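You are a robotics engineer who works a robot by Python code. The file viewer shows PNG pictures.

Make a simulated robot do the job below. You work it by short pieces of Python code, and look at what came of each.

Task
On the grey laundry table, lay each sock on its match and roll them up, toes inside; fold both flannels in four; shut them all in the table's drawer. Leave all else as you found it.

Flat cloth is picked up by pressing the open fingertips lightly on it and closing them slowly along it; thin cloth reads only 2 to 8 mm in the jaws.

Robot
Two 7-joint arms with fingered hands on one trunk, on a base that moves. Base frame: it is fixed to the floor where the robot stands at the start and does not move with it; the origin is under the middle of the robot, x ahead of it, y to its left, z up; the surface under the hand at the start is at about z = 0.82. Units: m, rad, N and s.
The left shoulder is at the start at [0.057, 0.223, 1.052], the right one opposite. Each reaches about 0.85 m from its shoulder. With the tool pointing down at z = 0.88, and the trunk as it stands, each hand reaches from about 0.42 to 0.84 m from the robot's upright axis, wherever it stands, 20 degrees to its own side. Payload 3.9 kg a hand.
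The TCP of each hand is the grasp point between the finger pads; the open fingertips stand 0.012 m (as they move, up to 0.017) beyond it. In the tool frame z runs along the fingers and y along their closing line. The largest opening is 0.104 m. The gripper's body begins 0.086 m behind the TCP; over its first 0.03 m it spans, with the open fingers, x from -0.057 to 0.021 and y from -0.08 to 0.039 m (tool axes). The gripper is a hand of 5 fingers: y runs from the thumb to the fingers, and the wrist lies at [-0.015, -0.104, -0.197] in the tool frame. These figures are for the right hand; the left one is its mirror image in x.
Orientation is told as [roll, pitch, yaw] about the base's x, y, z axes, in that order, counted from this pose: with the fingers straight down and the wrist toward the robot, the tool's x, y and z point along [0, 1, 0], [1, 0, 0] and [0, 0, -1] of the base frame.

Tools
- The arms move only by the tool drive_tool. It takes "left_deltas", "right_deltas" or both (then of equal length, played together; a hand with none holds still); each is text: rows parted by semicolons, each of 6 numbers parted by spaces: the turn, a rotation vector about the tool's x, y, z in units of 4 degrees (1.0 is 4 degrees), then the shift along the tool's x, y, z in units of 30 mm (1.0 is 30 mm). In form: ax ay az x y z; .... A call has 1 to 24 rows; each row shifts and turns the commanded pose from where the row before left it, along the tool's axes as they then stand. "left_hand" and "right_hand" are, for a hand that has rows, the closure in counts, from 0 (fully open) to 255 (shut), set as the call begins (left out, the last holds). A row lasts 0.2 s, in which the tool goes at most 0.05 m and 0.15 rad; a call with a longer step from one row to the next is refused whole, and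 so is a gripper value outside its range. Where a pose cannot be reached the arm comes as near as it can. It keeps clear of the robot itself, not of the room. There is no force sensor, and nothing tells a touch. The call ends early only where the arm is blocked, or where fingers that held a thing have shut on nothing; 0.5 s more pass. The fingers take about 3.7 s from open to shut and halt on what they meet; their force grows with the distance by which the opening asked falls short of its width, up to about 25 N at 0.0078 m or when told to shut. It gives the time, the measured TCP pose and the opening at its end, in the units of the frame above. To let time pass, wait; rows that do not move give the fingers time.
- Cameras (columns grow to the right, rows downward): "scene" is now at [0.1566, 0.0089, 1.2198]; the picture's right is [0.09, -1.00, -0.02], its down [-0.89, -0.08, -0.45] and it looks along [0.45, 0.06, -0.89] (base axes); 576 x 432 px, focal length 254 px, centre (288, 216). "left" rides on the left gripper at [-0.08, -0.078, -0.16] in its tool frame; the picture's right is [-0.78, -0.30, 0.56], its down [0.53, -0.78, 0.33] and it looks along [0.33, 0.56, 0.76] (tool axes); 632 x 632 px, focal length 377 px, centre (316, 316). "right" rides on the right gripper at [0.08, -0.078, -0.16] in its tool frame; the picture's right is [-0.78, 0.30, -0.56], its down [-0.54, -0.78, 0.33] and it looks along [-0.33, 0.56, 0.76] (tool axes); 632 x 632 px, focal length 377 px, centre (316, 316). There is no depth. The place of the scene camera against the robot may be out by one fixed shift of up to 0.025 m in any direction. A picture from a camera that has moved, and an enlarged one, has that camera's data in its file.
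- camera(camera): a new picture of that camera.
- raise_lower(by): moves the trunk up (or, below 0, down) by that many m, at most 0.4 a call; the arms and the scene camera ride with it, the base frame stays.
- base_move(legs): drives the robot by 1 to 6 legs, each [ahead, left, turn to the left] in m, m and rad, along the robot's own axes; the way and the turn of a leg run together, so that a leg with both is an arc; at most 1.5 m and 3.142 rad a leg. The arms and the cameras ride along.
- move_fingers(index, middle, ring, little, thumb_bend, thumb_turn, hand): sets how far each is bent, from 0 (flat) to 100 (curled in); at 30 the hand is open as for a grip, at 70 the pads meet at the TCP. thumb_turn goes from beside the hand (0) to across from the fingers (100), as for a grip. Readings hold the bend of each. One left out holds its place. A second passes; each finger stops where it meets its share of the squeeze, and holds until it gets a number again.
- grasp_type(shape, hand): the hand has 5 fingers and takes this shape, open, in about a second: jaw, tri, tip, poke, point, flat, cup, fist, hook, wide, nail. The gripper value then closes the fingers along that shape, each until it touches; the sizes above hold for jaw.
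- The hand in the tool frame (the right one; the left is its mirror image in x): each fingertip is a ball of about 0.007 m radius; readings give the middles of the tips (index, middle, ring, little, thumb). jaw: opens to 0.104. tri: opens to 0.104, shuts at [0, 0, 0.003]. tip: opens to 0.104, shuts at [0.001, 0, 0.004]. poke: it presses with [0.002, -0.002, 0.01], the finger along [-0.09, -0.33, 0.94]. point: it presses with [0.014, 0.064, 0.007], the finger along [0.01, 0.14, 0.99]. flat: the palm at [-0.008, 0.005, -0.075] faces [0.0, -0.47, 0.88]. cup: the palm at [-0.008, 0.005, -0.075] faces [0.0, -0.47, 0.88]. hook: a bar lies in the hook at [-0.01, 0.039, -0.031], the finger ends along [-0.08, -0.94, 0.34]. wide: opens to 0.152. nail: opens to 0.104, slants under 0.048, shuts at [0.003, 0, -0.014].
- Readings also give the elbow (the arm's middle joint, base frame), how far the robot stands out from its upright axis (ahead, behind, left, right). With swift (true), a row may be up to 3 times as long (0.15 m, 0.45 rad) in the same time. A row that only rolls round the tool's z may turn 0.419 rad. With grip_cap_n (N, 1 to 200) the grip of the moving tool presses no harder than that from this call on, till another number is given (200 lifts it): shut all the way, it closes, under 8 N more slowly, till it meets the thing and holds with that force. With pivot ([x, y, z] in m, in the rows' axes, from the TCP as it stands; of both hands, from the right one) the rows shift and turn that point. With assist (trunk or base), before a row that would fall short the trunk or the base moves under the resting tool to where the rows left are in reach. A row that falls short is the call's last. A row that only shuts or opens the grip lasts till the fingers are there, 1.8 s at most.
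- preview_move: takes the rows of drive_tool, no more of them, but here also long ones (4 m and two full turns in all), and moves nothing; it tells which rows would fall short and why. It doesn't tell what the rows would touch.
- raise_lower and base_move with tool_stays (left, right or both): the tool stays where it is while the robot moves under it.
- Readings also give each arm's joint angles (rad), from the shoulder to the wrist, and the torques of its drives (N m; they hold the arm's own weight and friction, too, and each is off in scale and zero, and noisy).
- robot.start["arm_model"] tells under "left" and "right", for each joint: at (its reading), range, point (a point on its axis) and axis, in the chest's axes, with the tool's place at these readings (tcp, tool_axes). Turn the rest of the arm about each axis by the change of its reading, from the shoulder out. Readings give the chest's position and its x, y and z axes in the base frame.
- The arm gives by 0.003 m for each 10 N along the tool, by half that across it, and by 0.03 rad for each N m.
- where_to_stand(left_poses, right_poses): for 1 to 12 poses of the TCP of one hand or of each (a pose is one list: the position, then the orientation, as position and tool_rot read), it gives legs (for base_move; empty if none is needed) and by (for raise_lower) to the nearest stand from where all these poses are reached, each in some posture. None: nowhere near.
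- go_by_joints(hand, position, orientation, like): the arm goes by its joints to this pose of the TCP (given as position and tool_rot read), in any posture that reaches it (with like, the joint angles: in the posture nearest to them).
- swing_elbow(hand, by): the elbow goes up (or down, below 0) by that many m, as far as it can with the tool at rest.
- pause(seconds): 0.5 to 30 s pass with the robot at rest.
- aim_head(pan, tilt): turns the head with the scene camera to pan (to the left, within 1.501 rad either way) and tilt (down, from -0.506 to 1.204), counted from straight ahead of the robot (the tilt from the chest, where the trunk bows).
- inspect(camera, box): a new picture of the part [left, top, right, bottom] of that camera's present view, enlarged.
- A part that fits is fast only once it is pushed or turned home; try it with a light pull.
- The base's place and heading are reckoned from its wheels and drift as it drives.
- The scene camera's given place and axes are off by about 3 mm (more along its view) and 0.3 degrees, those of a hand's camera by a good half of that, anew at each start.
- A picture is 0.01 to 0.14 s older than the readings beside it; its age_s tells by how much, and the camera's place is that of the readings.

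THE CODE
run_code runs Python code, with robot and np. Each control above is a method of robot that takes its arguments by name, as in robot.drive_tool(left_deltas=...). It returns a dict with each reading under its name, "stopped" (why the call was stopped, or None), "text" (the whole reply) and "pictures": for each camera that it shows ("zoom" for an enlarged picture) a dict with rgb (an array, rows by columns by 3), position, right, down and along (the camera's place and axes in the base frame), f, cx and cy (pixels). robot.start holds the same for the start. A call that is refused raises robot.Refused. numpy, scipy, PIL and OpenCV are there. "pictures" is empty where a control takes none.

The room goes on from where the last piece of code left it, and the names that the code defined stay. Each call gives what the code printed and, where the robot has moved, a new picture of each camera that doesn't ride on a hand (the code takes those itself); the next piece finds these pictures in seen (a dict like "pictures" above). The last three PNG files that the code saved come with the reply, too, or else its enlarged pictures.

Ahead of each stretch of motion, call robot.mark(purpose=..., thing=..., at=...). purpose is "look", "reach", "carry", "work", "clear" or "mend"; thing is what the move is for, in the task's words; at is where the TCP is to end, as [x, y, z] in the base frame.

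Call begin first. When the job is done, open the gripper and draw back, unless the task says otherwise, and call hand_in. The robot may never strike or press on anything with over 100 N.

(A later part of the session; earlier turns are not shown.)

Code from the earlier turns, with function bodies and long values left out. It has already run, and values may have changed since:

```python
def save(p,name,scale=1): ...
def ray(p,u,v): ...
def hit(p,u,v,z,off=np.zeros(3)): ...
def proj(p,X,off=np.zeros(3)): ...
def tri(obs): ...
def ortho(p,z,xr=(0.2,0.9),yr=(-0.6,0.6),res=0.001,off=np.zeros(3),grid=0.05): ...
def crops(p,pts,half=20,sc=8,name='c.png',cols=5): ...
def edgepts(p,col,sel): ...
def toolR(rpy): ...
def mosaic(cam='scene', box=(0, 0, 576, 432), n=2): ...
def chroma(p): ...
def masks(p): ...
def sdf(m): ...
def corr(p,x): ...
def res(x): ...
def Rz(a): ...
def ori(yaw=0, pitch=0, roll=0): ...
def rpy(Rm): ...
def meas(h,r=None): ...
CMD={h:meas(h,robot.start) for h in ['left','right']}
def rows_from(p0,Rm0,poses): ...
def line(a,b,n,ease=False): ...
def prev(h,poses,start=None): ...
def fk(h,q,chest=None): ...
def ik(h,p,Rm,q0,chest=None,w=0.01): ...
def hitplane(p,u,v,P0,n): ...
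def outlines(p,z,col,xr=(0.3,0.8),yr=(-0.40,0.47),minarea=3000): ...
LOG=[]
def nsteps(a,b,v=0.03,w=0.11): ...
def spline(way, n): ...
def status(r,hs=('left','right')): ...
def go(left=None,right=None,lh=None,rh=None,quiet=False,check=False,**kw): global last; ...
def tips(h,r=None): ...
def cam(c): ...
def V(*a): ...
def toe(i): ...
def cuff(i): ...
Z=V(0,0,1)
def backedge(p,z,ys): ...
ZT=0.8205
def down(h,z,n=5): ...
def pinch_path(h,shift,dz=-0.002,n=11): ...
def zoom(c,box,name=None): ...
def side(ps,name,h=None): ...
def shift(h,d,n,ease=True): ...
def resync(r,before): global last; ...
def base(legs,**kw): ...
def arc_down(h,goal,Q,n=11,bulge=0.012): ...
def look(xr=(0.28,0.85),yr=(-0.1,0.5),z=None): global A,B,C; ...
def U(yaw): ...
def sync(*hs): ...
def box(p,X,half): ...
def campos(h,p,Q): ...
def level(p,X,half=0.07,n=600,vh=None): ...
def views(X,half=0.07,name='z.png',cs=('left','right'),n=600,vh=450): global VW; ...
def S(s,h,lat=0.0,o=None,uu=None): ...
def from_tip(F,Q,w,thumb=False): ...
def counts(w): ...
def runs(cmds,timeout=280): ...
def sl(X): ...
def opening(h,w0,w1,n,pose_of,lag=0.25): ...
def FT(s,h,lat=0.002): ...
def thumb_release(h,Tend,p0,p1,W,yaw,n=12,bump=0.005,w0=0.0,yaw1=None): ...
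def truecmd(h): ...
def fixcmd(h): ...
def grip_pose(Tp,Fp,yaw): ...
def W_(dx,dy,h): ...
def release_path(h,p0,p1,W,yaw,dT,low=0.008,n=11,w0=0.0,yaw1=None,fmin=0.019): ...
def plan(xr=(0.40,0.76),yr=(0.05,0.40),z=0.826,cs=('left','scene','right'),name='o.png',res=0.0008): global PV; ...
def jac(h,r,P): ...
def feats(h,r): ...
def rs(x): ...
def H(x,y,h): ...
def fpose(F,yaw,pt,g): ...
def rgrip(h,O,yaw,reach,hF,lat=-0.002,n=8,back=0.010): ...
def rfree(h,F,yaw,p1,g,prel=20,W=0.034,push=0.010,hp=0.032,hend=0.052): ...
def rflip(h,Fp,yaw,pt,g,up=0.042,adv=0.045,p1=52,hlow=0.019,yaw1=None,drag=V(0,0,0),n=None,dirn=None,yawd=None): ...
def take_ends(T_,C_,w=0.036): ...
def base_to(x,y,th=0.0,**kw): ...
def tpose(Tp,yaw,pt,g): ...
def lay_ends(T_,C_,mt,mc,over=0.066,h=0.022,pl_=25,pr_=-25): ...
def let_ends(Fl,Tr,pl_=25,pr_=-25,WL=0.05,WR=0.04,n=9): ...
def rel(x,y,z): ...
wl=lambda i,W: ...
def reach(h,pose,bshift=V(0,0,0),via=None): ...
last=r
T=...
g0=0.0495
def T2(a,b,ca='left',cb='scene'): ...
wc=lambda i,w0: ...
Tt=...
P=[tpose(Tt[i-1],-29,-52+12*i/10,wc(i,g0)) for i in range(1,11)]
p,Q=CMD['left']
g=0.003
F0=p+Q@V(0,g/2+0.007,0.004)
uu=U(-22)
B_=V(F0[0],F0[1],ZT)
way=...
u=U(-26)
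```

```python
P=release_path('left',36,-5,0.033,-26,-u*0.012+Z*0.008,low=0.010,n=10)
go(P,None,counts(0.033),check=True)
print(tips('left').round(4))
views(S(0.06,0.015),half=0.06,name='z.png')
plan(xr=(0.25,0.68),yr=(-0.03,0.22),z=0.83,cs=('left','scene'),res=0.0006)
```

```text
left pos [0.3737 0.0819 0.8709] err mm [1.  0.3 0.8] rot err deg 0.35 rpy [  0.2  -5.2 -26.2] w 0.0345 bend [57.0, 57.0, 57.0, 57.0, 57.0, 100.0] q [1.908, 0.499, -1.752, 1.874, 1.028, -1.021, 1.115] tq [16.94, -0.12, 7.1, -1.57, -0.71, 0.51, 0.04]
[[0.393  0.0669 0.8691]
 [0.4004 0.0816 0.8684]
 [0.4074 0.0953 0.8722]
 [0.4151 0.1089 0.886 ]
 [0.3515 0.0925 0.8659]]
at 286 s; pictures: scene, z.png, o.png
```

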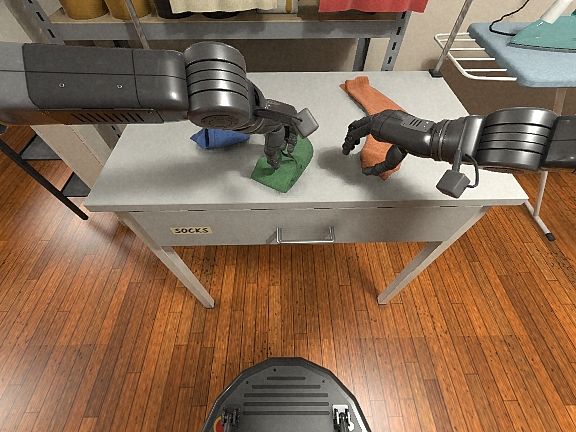

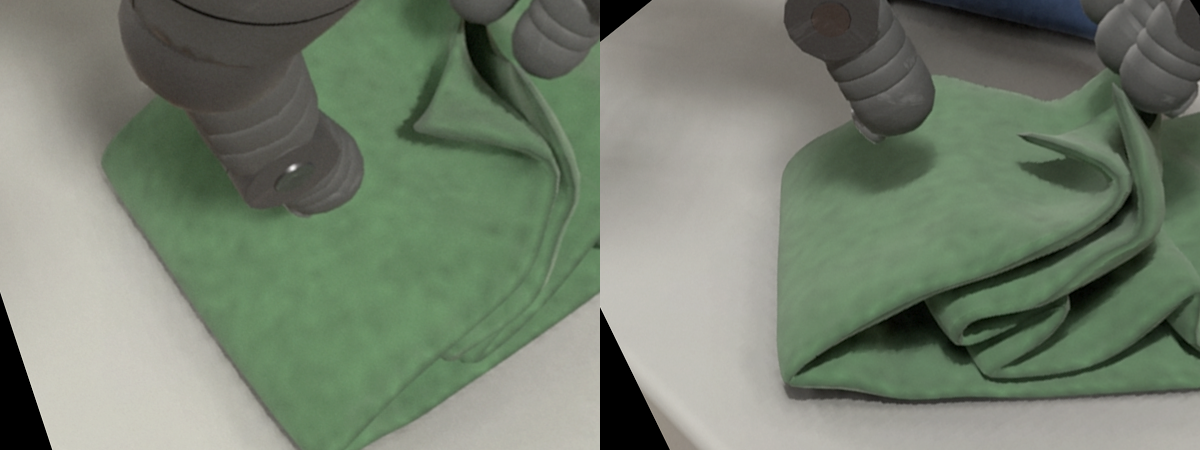

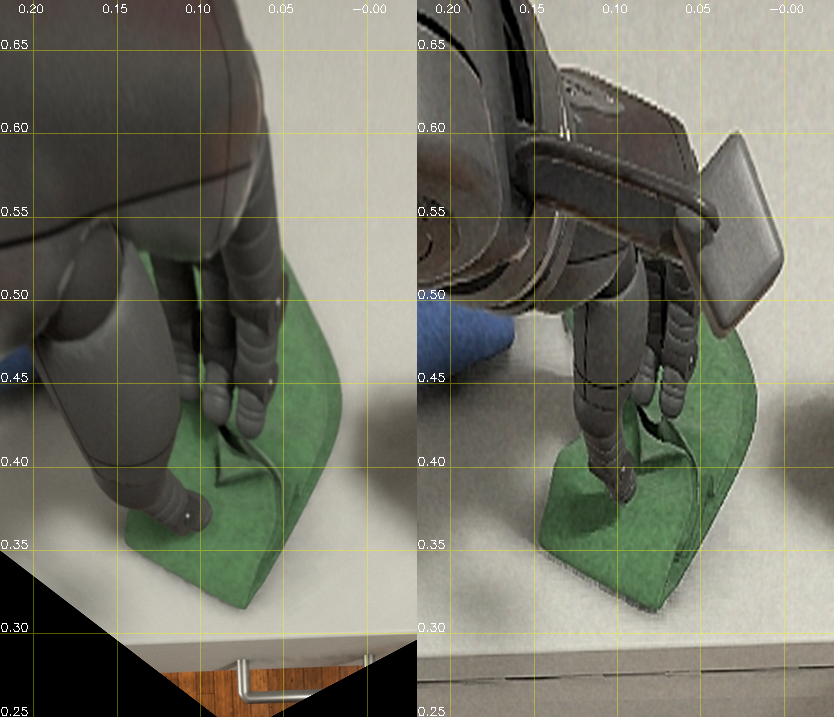

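```python
def base_stay(dx,dy=0.0,dth=0.0,who='both'):
    global last
    r=robot.base_move(legs=[[dx,dy,dth]],tool_stays=who); b=last; last=r
    if who!='both':
        resync(r,b); CMD[who]=meas(who)
    else: sync()
    for h in CMD: fixcmd(h)
    print('base',r['robot x, y, heading'],r['stopped'],r['left_position'],r['right_position'])
robot.mark(purpose='reach',thing='green socks',at=[0.347,0.10,0.838])
base_stay(0.118)
plan(xr=(0.28,0.68),yr=(-0.03,0.22),z=0.83,cs=('left','scene'),res=0.0006)
status(last)
```

```text
base [-0.0487, 0.0716, 0.013] None [0.3754, 0.0819, 0.8709] [0.3659, -0.0654, 0.8724]
left pos [0.3754 0.0819 0.8709] err mm [-0.2  0.2  0.1] rot err deg 0.0 rpy [  0.2  -5.2 -26.2] w 0.0345 bend [57.0, 57.0, 57.0, 57.0, 57.0, 100.0] q [1.937, 0.532, -1.742, 2.283, 0.915, -1.243, 1.445] tq [14.98, -0.92, 6.29, -1.92, -0.76, 0.27, 0.04]
right pos [ 0.3659 -0.0654  0.8724] err mm [-0.1 -1.3 -0.2] rot err deg 0.0 rpy [ -0.2 -27.1  49.9] w 0.0402 bend [55.0, 55.0, 55.0, 55.0, 55.0, 100.0] q [2.145, 1.342, -2.232, 2.44, -2.47, 0.304, -2.313] tq [9.36, -3.55, 4.16, -0.25, -0.18, -0.67, 0.21]
at 289 s; pictures: scene, o.png
```

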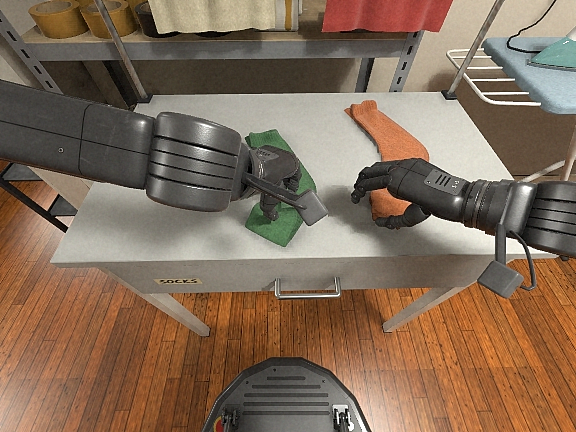

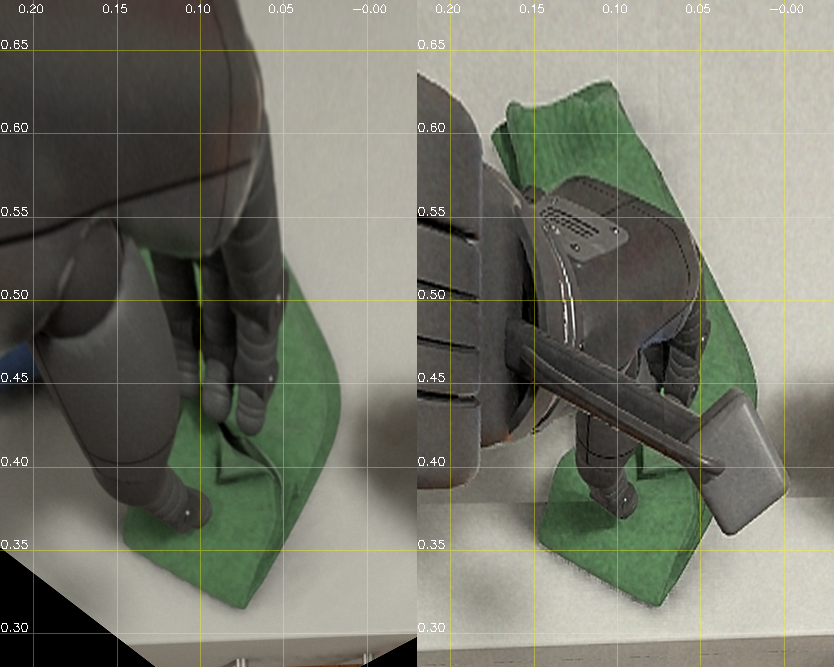

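```python
def rgrip(h,O,yaw,reach,hF,lat=-0.002,n=8,back=0.010,top=None):
    uu=U(yaw); Tp=S(-back,0.0073,lat,O,uu); Fp=S(reach,hF,lat,O,uu)
    c,Q,w,pt=grip_pose(Tp,Fp,yaw)
    top=top or max(CMD[h][0][2]-0.004,c[2]+0.028)
    way=[CMD[h],(V(c[0],c[1],top)-uu*0.004,Q),(c,Q)]
    n=max(n,int(np.ceil(1.3*sum(nsteps(way[i],way[i+1]) for i in range(2)))))
    k='lh' if h=='left' else 'rh'
    go(**{h:spline(way,n),k:counts(w)},check=True,quiet=True)
    go(**{h:line(CMD[h],(c+Q[:,1]*(w-0.008)/2,Q),int(np.ceil(w/0.028/0.2))+1),k:255},quiet=True)
    T=tips(h); g=np.linalg.norm((T[:2].mean(0)-T[4]))-0.014
    print('grip w',round(w,3),'pitch',round(pt),'gap',round(g,4),'width',last[h+'_width'],'bend',last[h+'_bend'])
    return Fp,pt,max(g,0.0)
O=V(0.336,0.110,0); yw=-28; T0=O; u=U(yw)
robot.mark(purpose='reach',thing='green socks',at=[0.358,0.096,0.840])
Fp,pt,g=rgrip('left',O,yw,0.038,0.019,lat=-0.005,top=0.876)
print([sl(x) for x in tips('left')])
views(S(0.04,0.015),half=0.06,name='z.png')
```

```text
grip w 0.035 pitch -14 gap 0.0001 width 0.0 bend [70.0, 70.0, 72.0, 72.0, 70.0, 100.0]
[array([ 0.031, -0.011,  0.017]), array([0.031, 0.006, 0.017]), array([0.025, 0.023, 0.02 ]), array([0.024, 0.039, 0.033]), array([ 0.017, -0.005,  0.015])]
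at 294 s; pictures: scene, z.png
```

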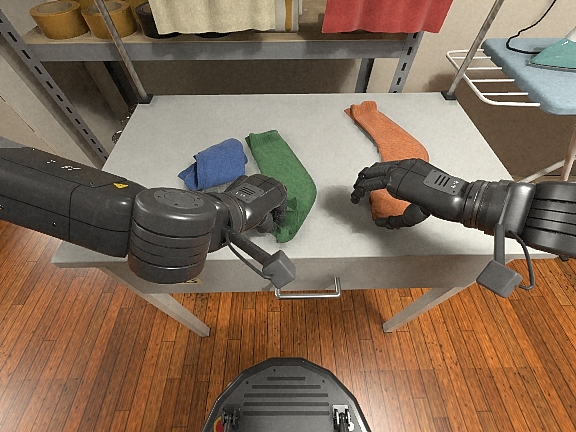

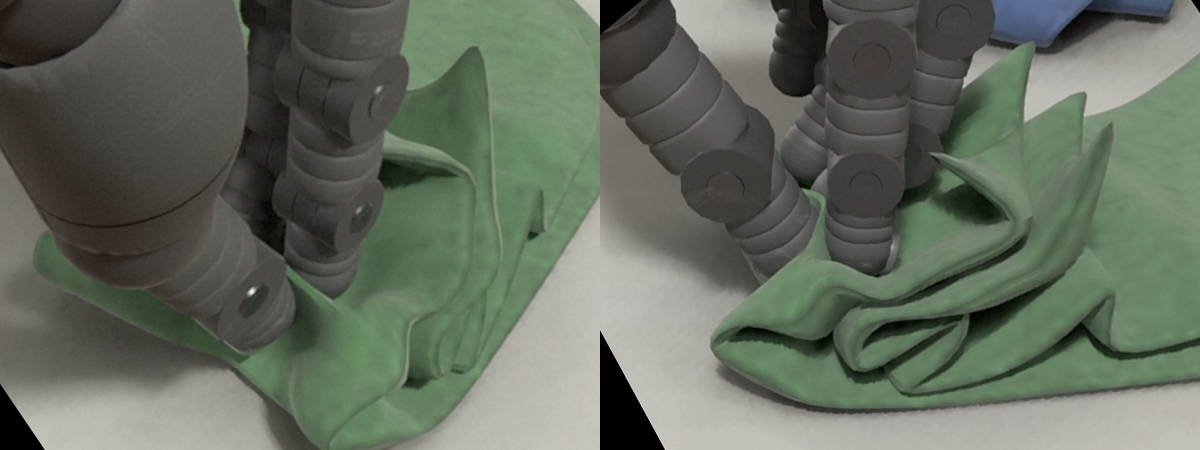

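```python
p,Q=CMD['left']; F0=p+Q@V(0,g/2+0.007,0.004); print(sl(F0))
B_=V(F0[0],F0[1],ZT); uu=U(-21)
robot.mark(purpose='work',thing='green socks',at=[0.41,0.075,0.85])
way=[CMD['left'],fpose(B_+uu*0.006+Z*0.037,-26,pt+26,g),fpose(B_+uu*0.024+Z*0.046,-20,32,g)]
go(spline(way,9),check=True,quiet=True)
print([sl(x) for x in tips('left')],last['left_bend'])
views(S(0.05,0.02),half=0.06,name='z.png')
```

```text
[ 0.034 -0.005  0.018]
[array([ 0.057, -0.009,  0.046]), array([0.054, 0.007, 0.049]), array([0.05 , 0.025, 0.053]), array([0.056, 0.042, 0.063]), array([ 0.046, -0.005,  0.054])] [69.0, 71.0, 72.0, 72.0, 70.0, 100.0]
at 296 s; pictures: scene, z.png
```

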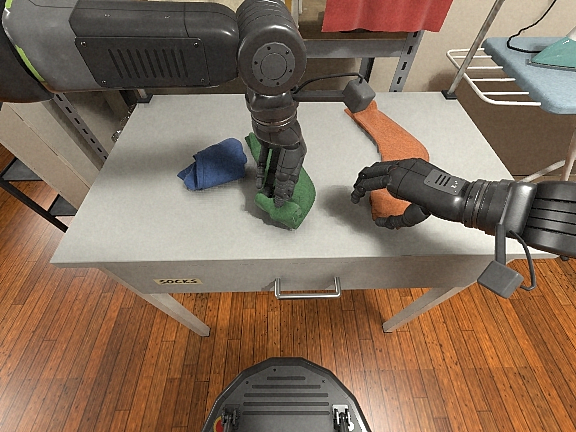

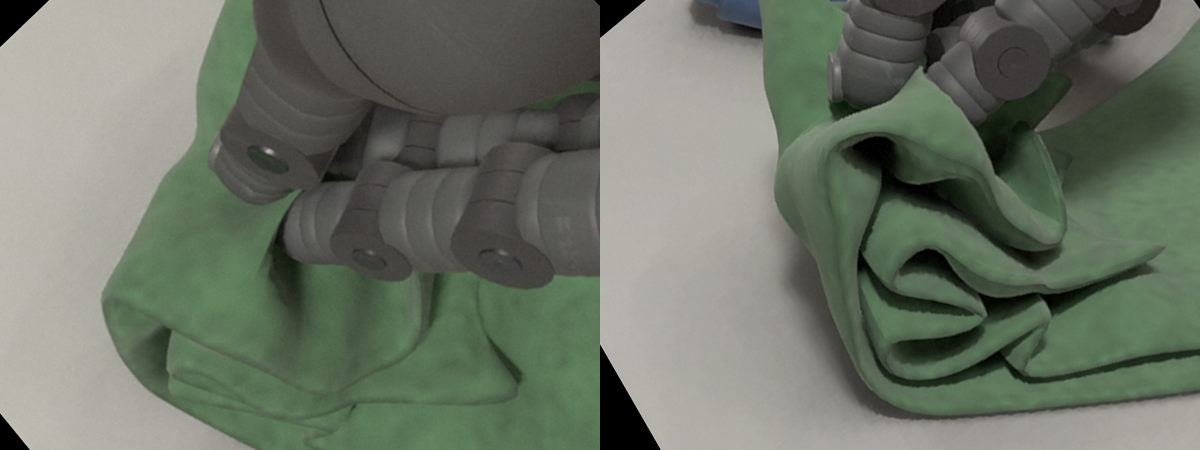

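```python
yaw1=-12
Fe=B_+uu*0.057+Z*0.023
way=[CMD['left'],fpose(B_+uu*0.048+Z*0.038,-14,48,g),fpose(Fe,yaw1,52,g)]
go(spline(way,8),check=True,quiet=True)
print([sl(x) for x in tips('left')],last['left_bend'])
views(S(0.06,0.02),half=0.06,name='z0.png')
rfree('left',Fe,yaw1,52,g,prel=26,push=0.012,hp=0.034,hend=0.058)
print([sl(x) for x in tips('left')],last['left_bend'])
views(S(0.06,0.02),half=0.06,name='z.png')
plan(xr=(0.28,0.68),yr=(-0.03,0.22),z=0.83,cs=('left','scene'),res=0.0006)
```

```text
[array([ 0.09 , -0.005,  0.024]), array([0.086, 0.011, 0.027]), array([0.081, 0.028, 0.031]), array([0.087, 0.047, 0.037]), array([ 0.082, -0.001,  0.034])] [69.0, 71.0, 72.0, 72.0, 70.0, 100.0]
[array([0.139, 0.008, 0.061]), array([0.134, 0.025, 0.061]), array([0.13 , 0.041, 0.064]), array([0.125, 0.056, 0.078]), array([0.089, 0.001, 0.058])] [57.0, 57.0, 57.0, 57.0, 56.0, 100.0]
at 302 s; pictures: scene, z0.png, z.png, o.png
```

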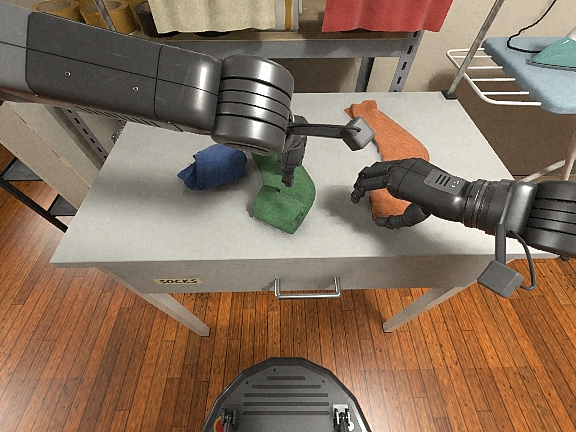

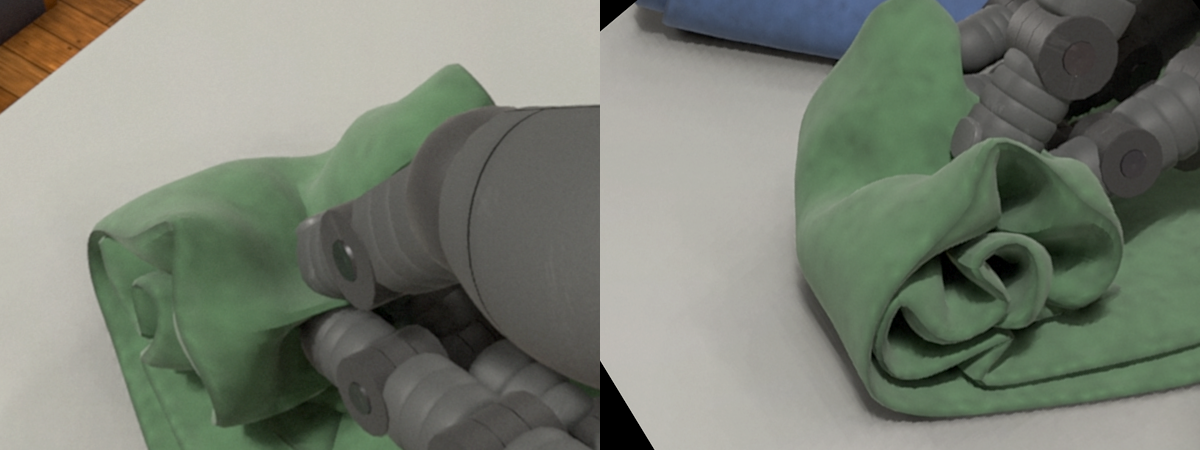

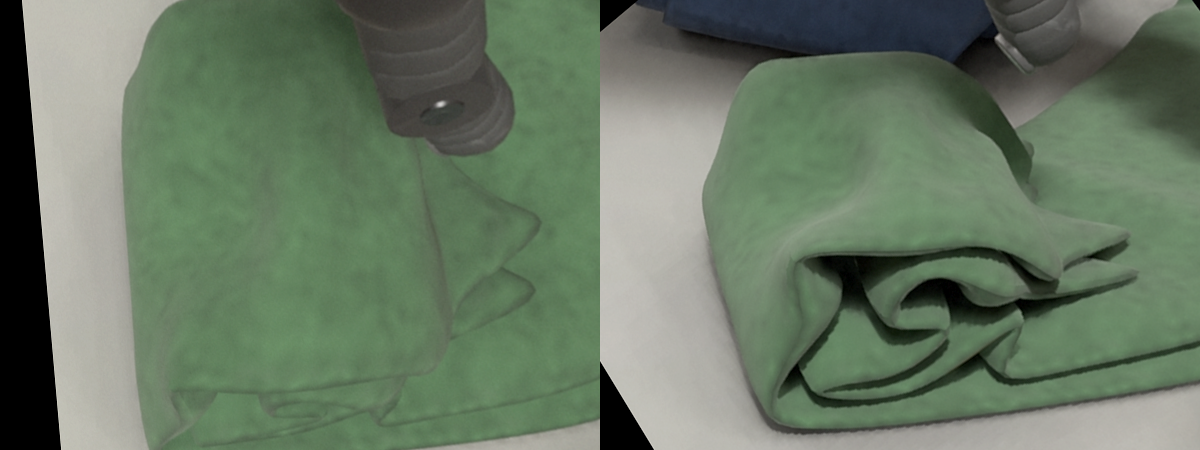

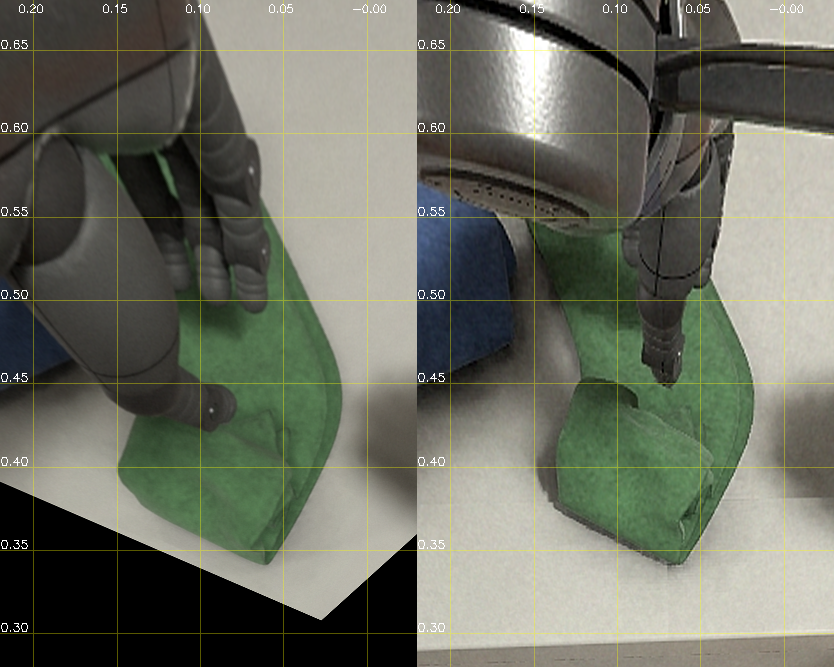

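```python
O=V(0.362,0.098,0); yw=-22; T0=O; u=U(yw)
robot.mark(purpose='reach',thing='green socks',at=[0.385,0.075,0.843])
Fp,pt,g=rgrip('left',O,yw,0.047,0.0205,lat=-0.013,top=0.878,back=0.012)
print([sl(x) for x in tips('left')])
views(S(0.04,0.015),half=0.06,name='z.png')
```

```text
grip w 0.046 pitch -13 gap 0.0052 width 0.0 bend [67.0, 70.0, 71.0, 72.0, 70.0, 100.0]
[array([ 0.041, -0.018,  0.018]), array([ 0.042, -0.002,  0.018]), array([0.036, 0.015, 0.022]), array([0.035, 0.03 , 0.035]), array([ 0.023, -0.012,  0.015])]
at 307 s; pictures: scene, z.png
```

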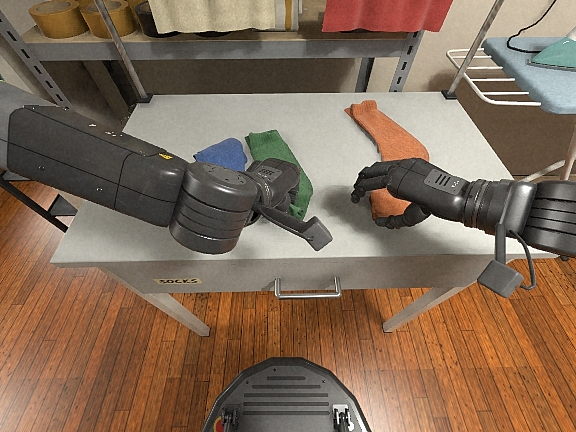

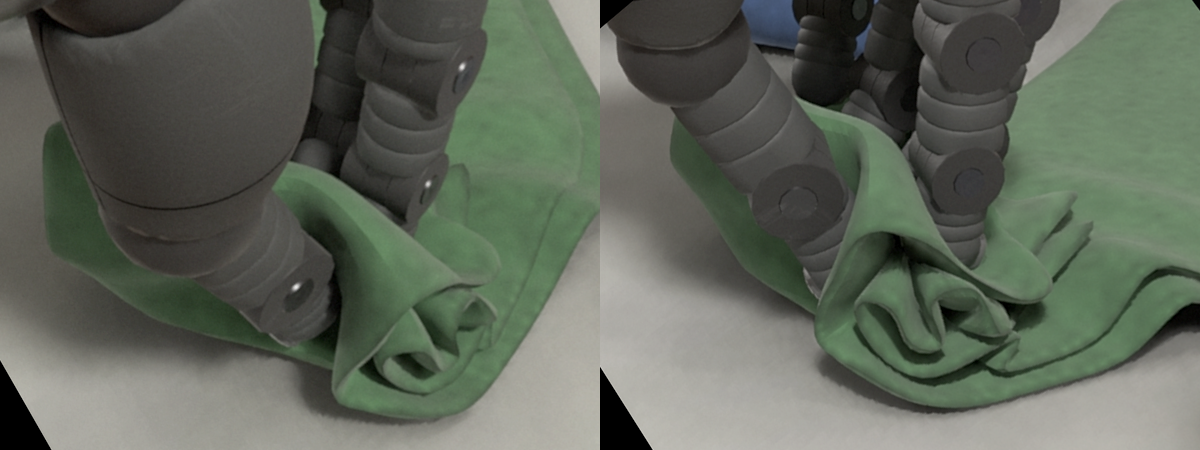

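```python
p,Q=CMD['left']; F0=p+Q@V(0,g/2+0.007,0.004); print(sl(F0))
B_=V(F0[0],F0[1],ZT); uu=U(-12); yaw1=8
robot.mark(purpose='work',thing='green socks',at=[0.455,0.06,0.85])
Fe=B_+uu*0.058+Z*0.022
way=[CMD['left'],fpose(B_+uu*0.005+Z*0.040,-18,pt+26,g),fpose(B_+uu*0.030+Z*0.049,-5,36,g),fpose(B_+uu*0.052+Z*0.036,6,49,g),fpose(Fe,yaw1,52,g)]
go(spline(way,17),check=True,quiet=True)
print([sl(x) for x in tips('left')],last['left_bend'])
views(S(0.075,0.02),half=0.06,name='z.png')
plan(xr=(0.28,0.68),yr=(-0.03,0.22),z=0.83,cs=('left','scene'),res=0.0006)
```

```text
[ 0.046 -0.013  0.02 ]
[array([ 0.101, -0.009,  0.024]), array([0.093, 0.005, 0.025]), array([0.085, 0.02 , 0.031]), array([0.088, 0.039, 0.037]), array([ 0.091, -0.007,  0.037])] [67.0, 70.0, 72.0, 72.0, 70.0, 100.0]
at 311 s; pictures: scene, z.png, o.png
```

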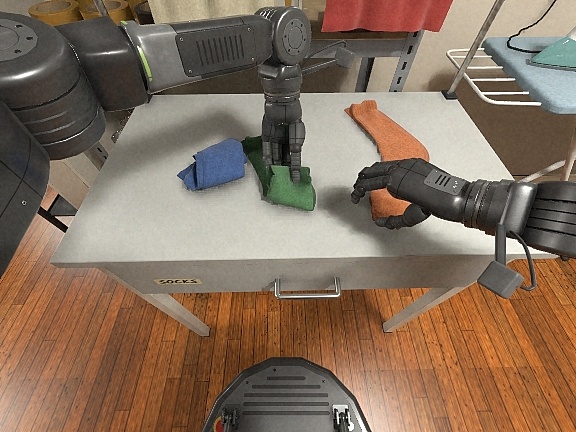

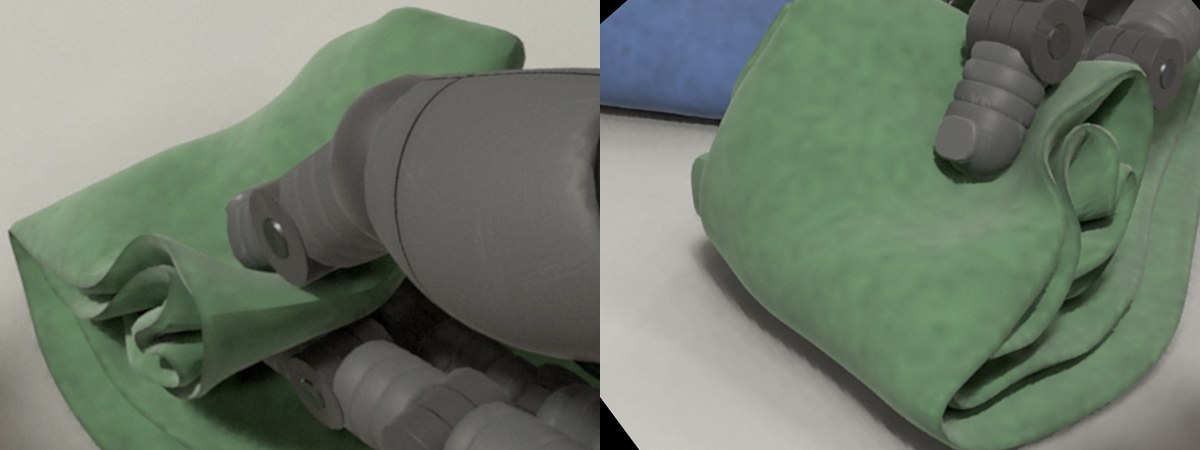

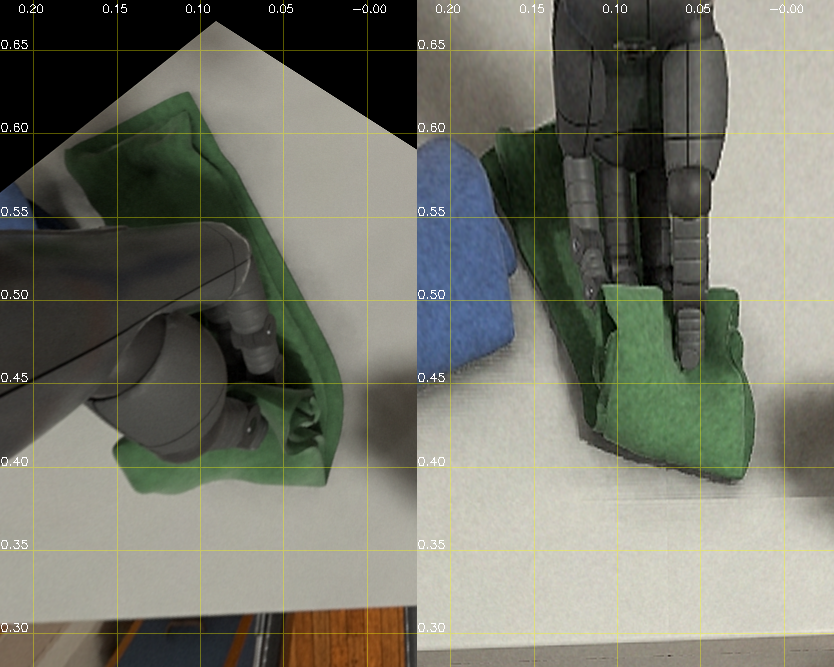

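```python
rfree('left',Fe,yaw1,52,g,prel=40,push=0.018,hp=0.038,hend=0.064)
views(S(0.08,0.02),half=0.06,name='z.png')
plan(xr=(0.28,0.68),yr=(-0.03,0.22),z=0.83,cs=('left','scene'),res=0.0006)
```

```text
at 314 s; pictures: scene, z.png, o.png
```

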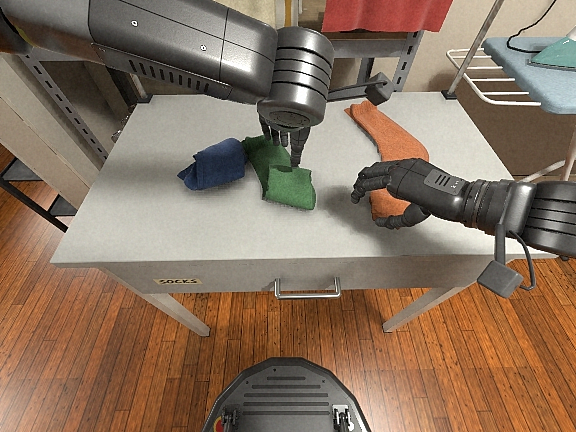

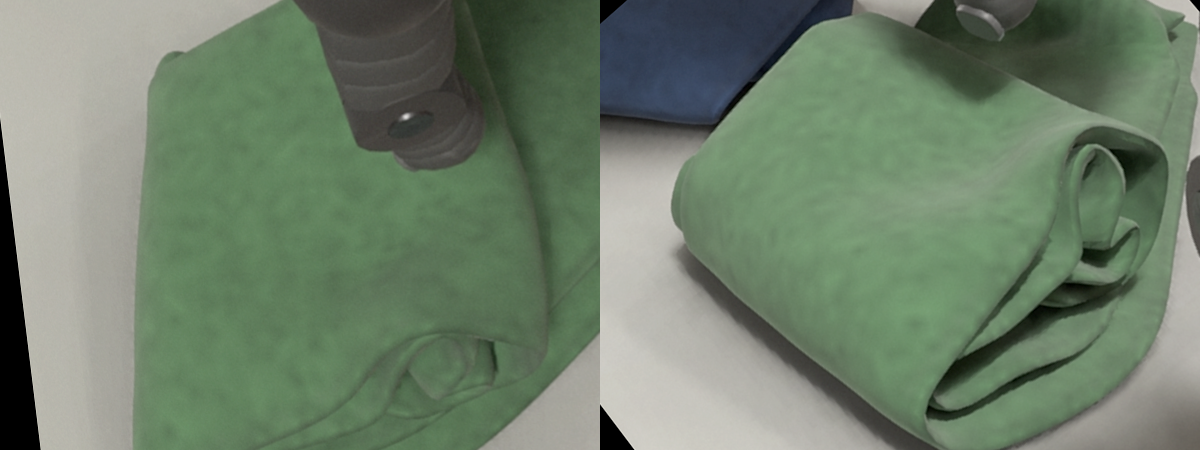

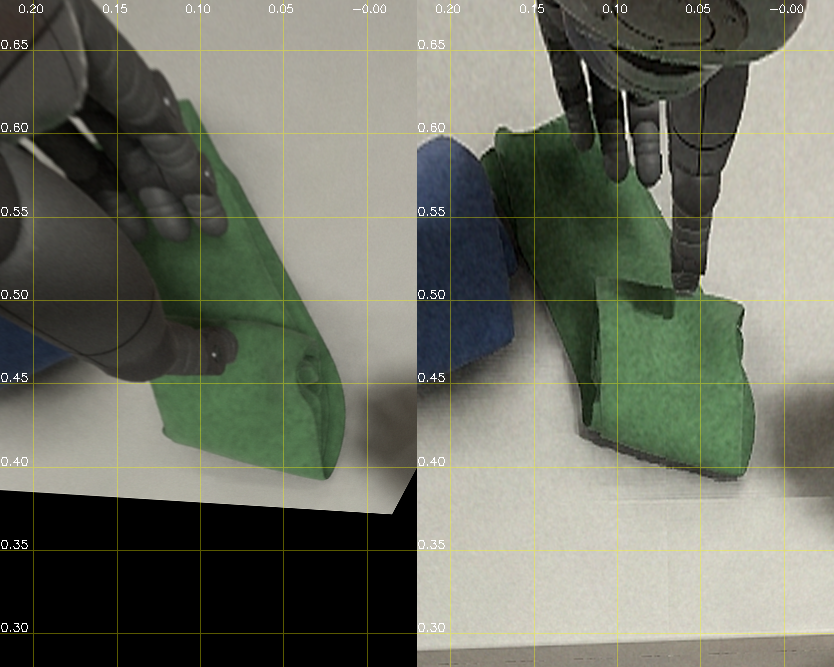

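```python
O=V(0.406,0.072,0); yw=-10; T0=O; u=U(yw)
robot.mark(purpose='reach',thing='green socks',at=[0.435,0.05,0.846])
Fp,pt,g=rgrip('left',O,yw,0.048,0.0225,lat=-0.017,top=0.884,back=0.011)
print([sl(x) for x in tips('left')])
views(S(0.04,0.015),half=0.06,name='z.png')
```

```text
grip w 0.047 pitch -14 gap 0.0038 width 0.0 bend [69.0, 70.0, 71.0, 72.0, 68.0, 100.0]
[array([ 0.041, -0.023,  0.019]), array([ 0.041, -0.007,  0.022]), array([0.037, 0.011, 0.023]), array([0.034, 0.026, 0.035]), array([ 0.024, -0.015,  0.016])]
at 319 s; pictures: scene, z.png
```

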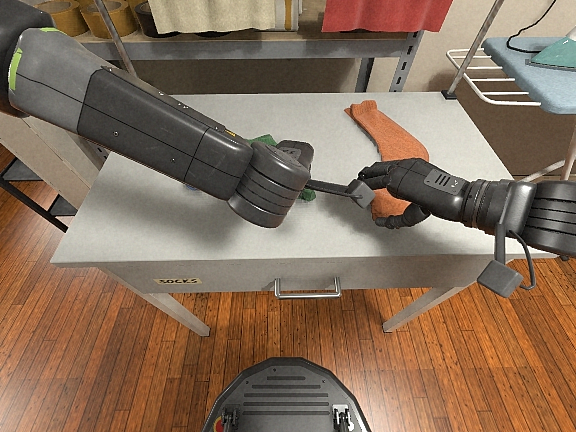

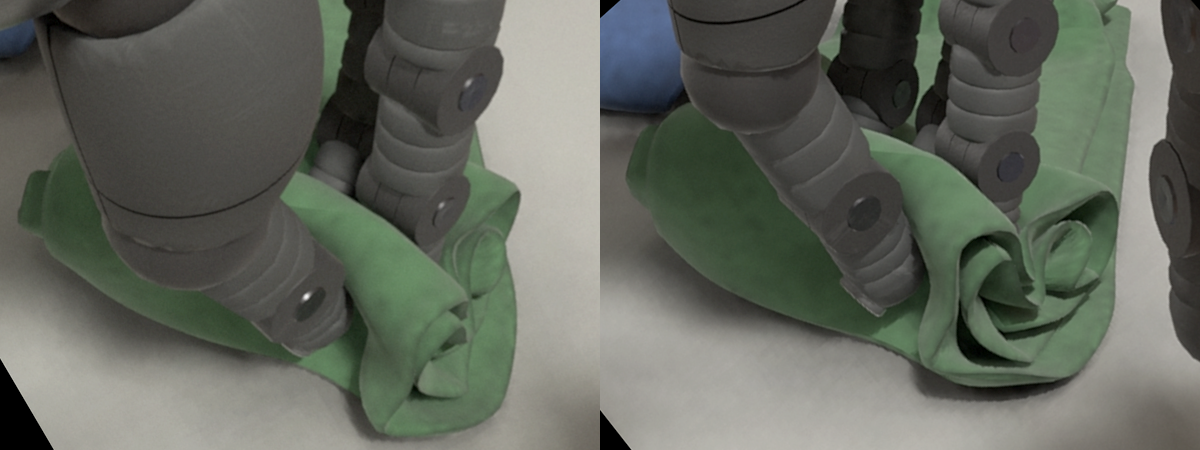

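```python
def flip2(yw,pt,g,yaw1,dirn,adv,up=0.049,hlow=0.022,drag=V(0,0,0),n=18,p1=52,h='left'):
    p,Q=CMD[h]; F0=p+Q@V(0,g/2+0.007,0.004)
    B_=V(F0[0],F0[1],ZT)+drag; uu=U(dirn); Y=lambda t:yw+(yaw1-yw)*t
    Fe=B_+uu*adv+Z*hlow
    way=[CMD[h]]
    if np.linalg.norm(drag)>0: way.append(fpose(B_-drag*0.25+Z*(F0[2]-ZT+0.007),Y(0.03),pt+8,g))
    way+=[fpose(B_+uu*0.09*adv+Z*up*0.82,Y(0.15),pt+26,g),fpose(B_+uu*0.52*adv+Z*up,Y(0.58),36,g),fpose(B_+uu*0.9*adv+Z*(up+hlow)/2,Y(0.93),p1-3,g),fpose(Fe,yaw1,p1,g)]
    go(**{h:spline(way,n)},check=True,quiet=True)
    return Fe
robot.mark(purpose='work',thing='green socks',at=[0.485,0.05,0.85])
yaw1=32
Fe=flip2(yw,pt,g,yaw1,10,0.060,drag=V(-0.020,-0.012,0),n=19)
print(Fe,last['left_bend'])
views(V(0.46,0.06,0.84),half=0.06,name='z0.png')
plan(xr=(0.28,0.68),yr=(-0.05,0.20),z=0.83,cs=('left','scene'),res=0.0006)
```

```text
[0.48753061 0.04567294 0.8425    ] [70.0, 70.0, 71.0, 72.0, 68.0, 100.0]
at 325 s; pictures: scene, z0.png, o.png
```

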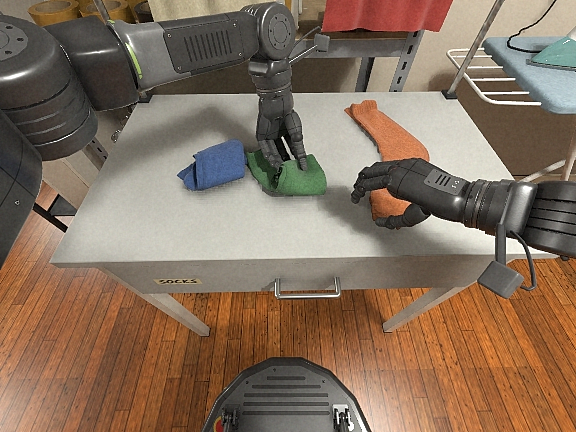

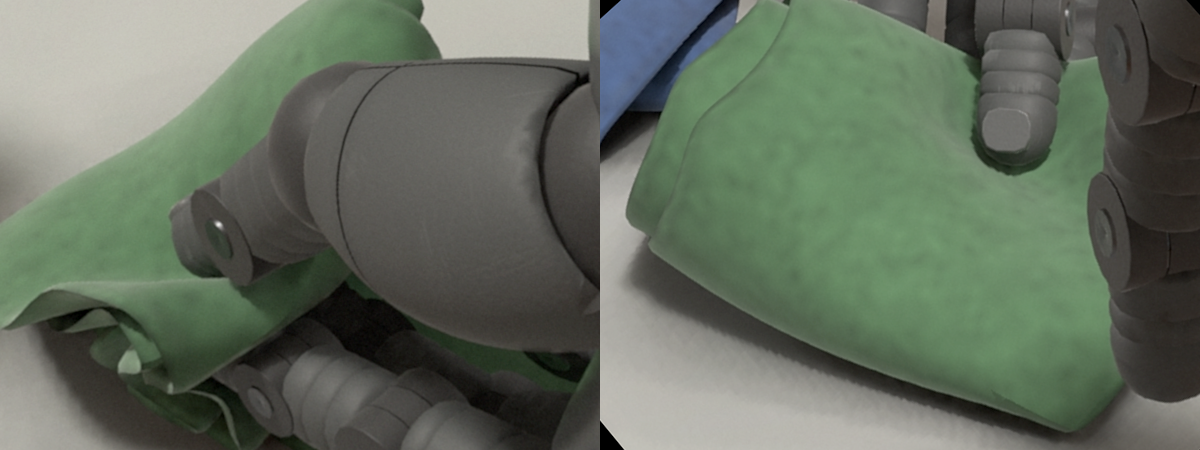

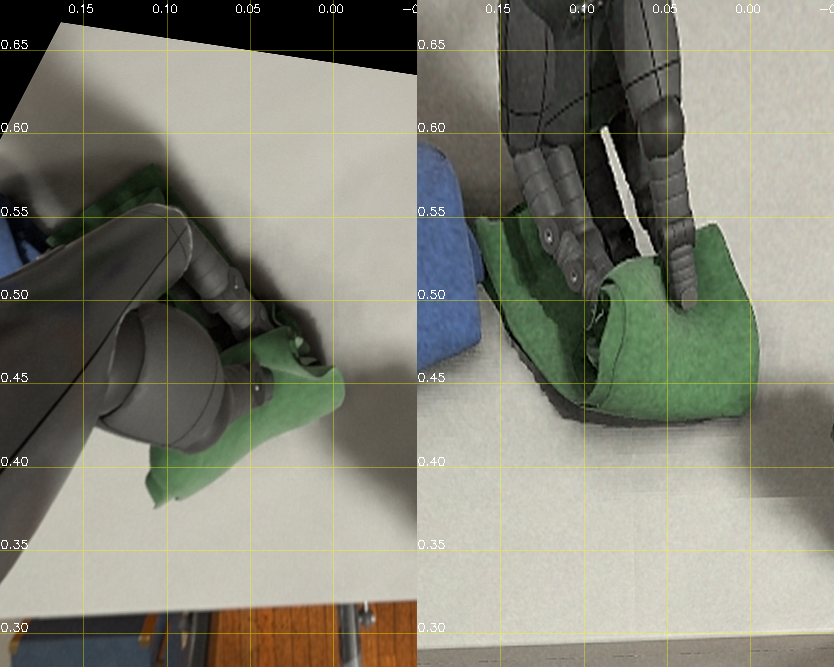

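```python
rfree('left',Fe,yaw1,52,g,prel=42,push=0.018,hp=0.040,hend=0.068)
views(V(0.46,0.06,0.84),half=0.07,name='z.png')
plan(xr=(0.33,0.63),yr=(-0.05,0.20),z=0.83,cs=('left','scene'),res=0.0005)
```

```text
at 332 s; pictures: scene, z.png, o.png
```

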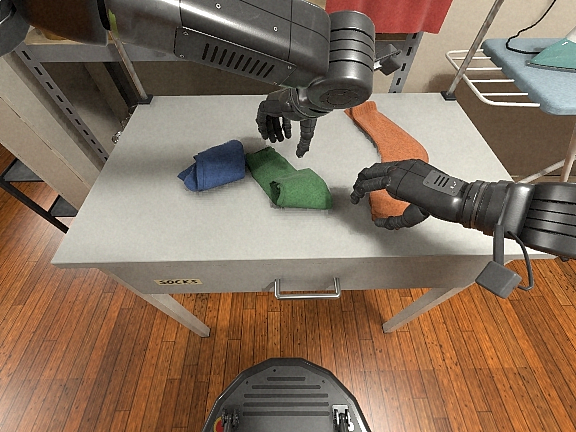

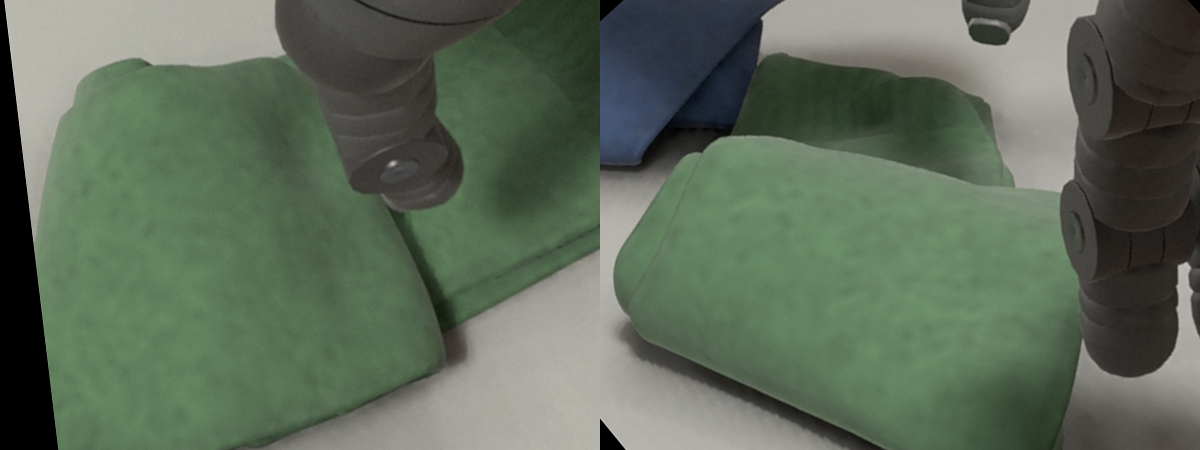

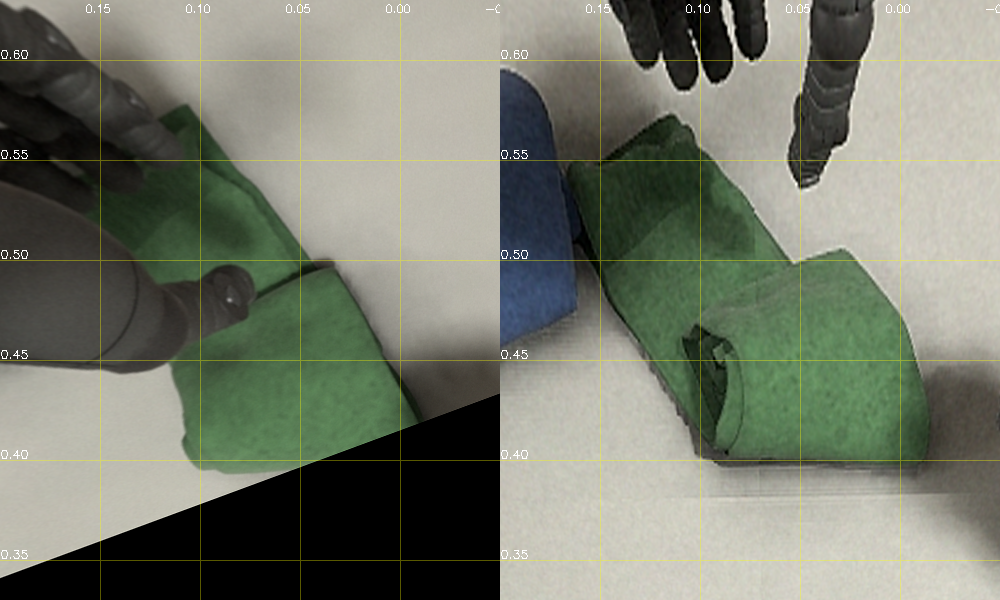

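```python
print([ (r['time_s'],r['left_joint angles'],r['left_position']) for r in LOG[-3:]])
views(V(0.44,0.06,0.84),half=0.07,name='z.png',cs=('scene','right'),n=700,vh=600)
side([cam('left'),cam('right')],'lr.png')
```

```text
[(323.2, [1.854, 0.115, -1.789, 0.986, 2.039, -1.513, 1.37], [0.4843, 0.045, 0.8519]), (328.8, [1.93, 0.124, -1.855, 1.138, 1.948, -1.426, 1.494], [0.4837, 0.0448, 0.8513]), (330.9, [2.204, 0.007, -2.042, 1.545, 1.408, -1.442, 2.042], [0.5072, 0.0633, 0.8937])]
at 332 s; pictures: z.png, lr.png
```

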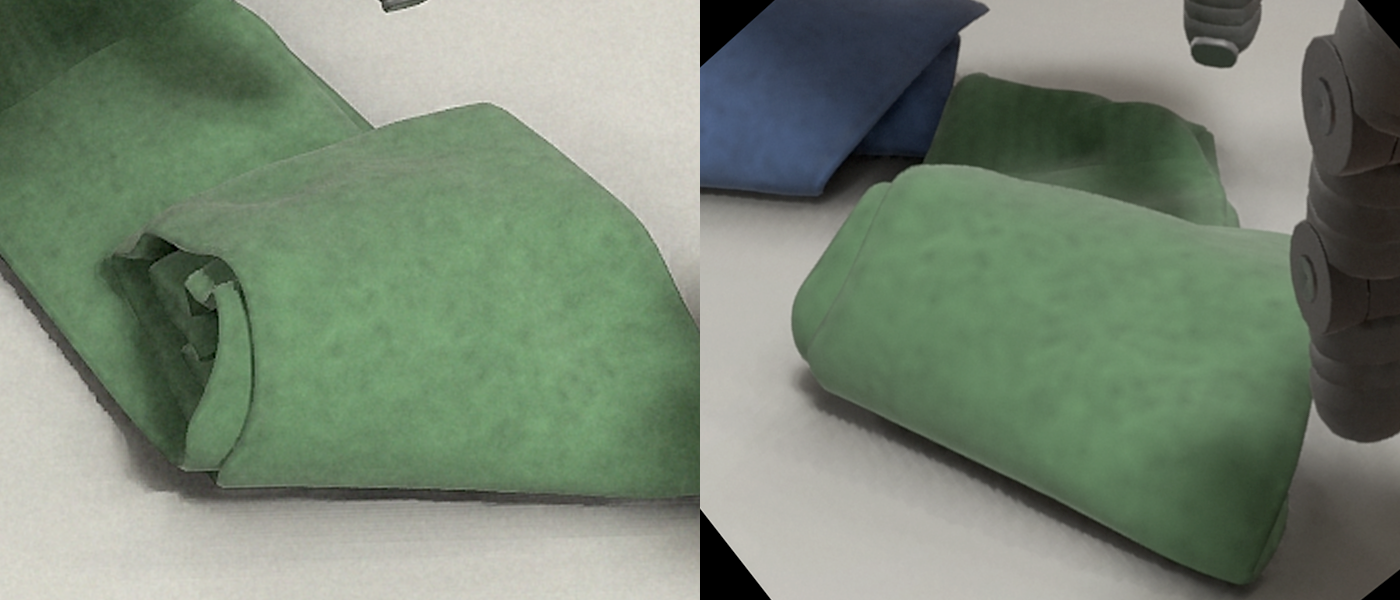

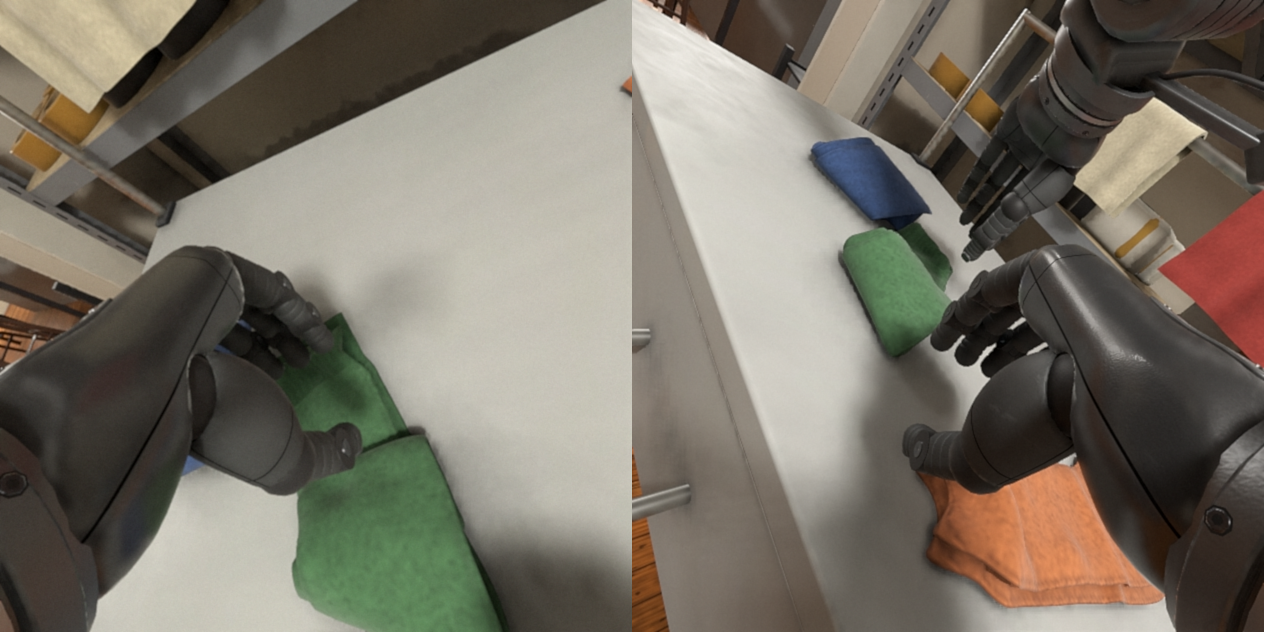

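```python
O=V(0.398,0.042,0); yw=8; T0=O; u=U(yw)
robot.mark(purpose='reach',thing='green socks',at=[0.43,0.04,0.848])
uu=U(yw); Tp=S(-0.011,0.0073,-0.006); Fp=S(0.052,0.024,-0.006)
c,Q,w,pt=grip_pose(Tp,Fp,yw); print(c,w,pt)
way=[CMD['left'],(V(c[0],c[1],0.889)-uu*0.002,Q),(c,Q)]
pr=spline([CMD['right'],(V(0.42,-0.105,0.878),ori(50,-27)),(V(0.47,-0.135,0.876),ori(50,-27))],11)
go(spline(way,11),pr,counts(w),check=True,quiet=True)
go(line(CMD['left'],(c+Q[:,1]*(w-0.008)/2,Q),int(np.ceil(w/0.028/0.2))+1),None,255,quiet=True)
T=tips('left'); g=max(0,np.linalg.norm((T[:2].mean(0)-T[4]))-0.014); print(g,last['left_bend'])
views(S(0.04,0.015),half=0.07,name='z.png')
```

```text
[0.41824746 0.03878663 0.83953316] 0.051175839081671975 -14.846475879158895
right hand would fall short: row 7, 8, 9, 11 (row 7: joint 3, 7 at its end (1 is at the shoulder); short by 0.015 m and 0.017 rad; another posture of the arm reaches the last pose; with assist the robot looks for a place from which the rows are in reach)
left fingertips at the last pose, as now bent (base frame): [[0.444, 0.037, 0.842], [0.442, 0.054, 0.842], [0.438, 0.071, 0.846], [0.435, 0.085, 0.858], [0.392, 0.036, 0.829]]
right fingertips at the last pose, as now bent (base frame): [[0.482, -0.111, 0.884], [0.495, -0.122, 0.884], [0.507, -0.135, 0.888], [0.516, -0.146, 0.9], [0.455, -0.153, 0.86]]
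Traceback (most recent call last):
  File "code130", line 7, in <module>
    go(spline(way,11),pr,counts(w),check=True,quiet=True)
    ~~^^^^^^^^^^^^^^^^^^^^^^^^^^^^^^^^^^^^^^^^^^^^^^^^^^^
  File "code12", line 27, in go
    if 'fall short' in t: print(t); raise RuntimeError('would fall short')
                                    ^^^^^^^^^^^^^^^^^^^^^^^^^^^^^^^^^^^^^^
RuntimeError: would fall short
at 332 s; pictures: scene
```

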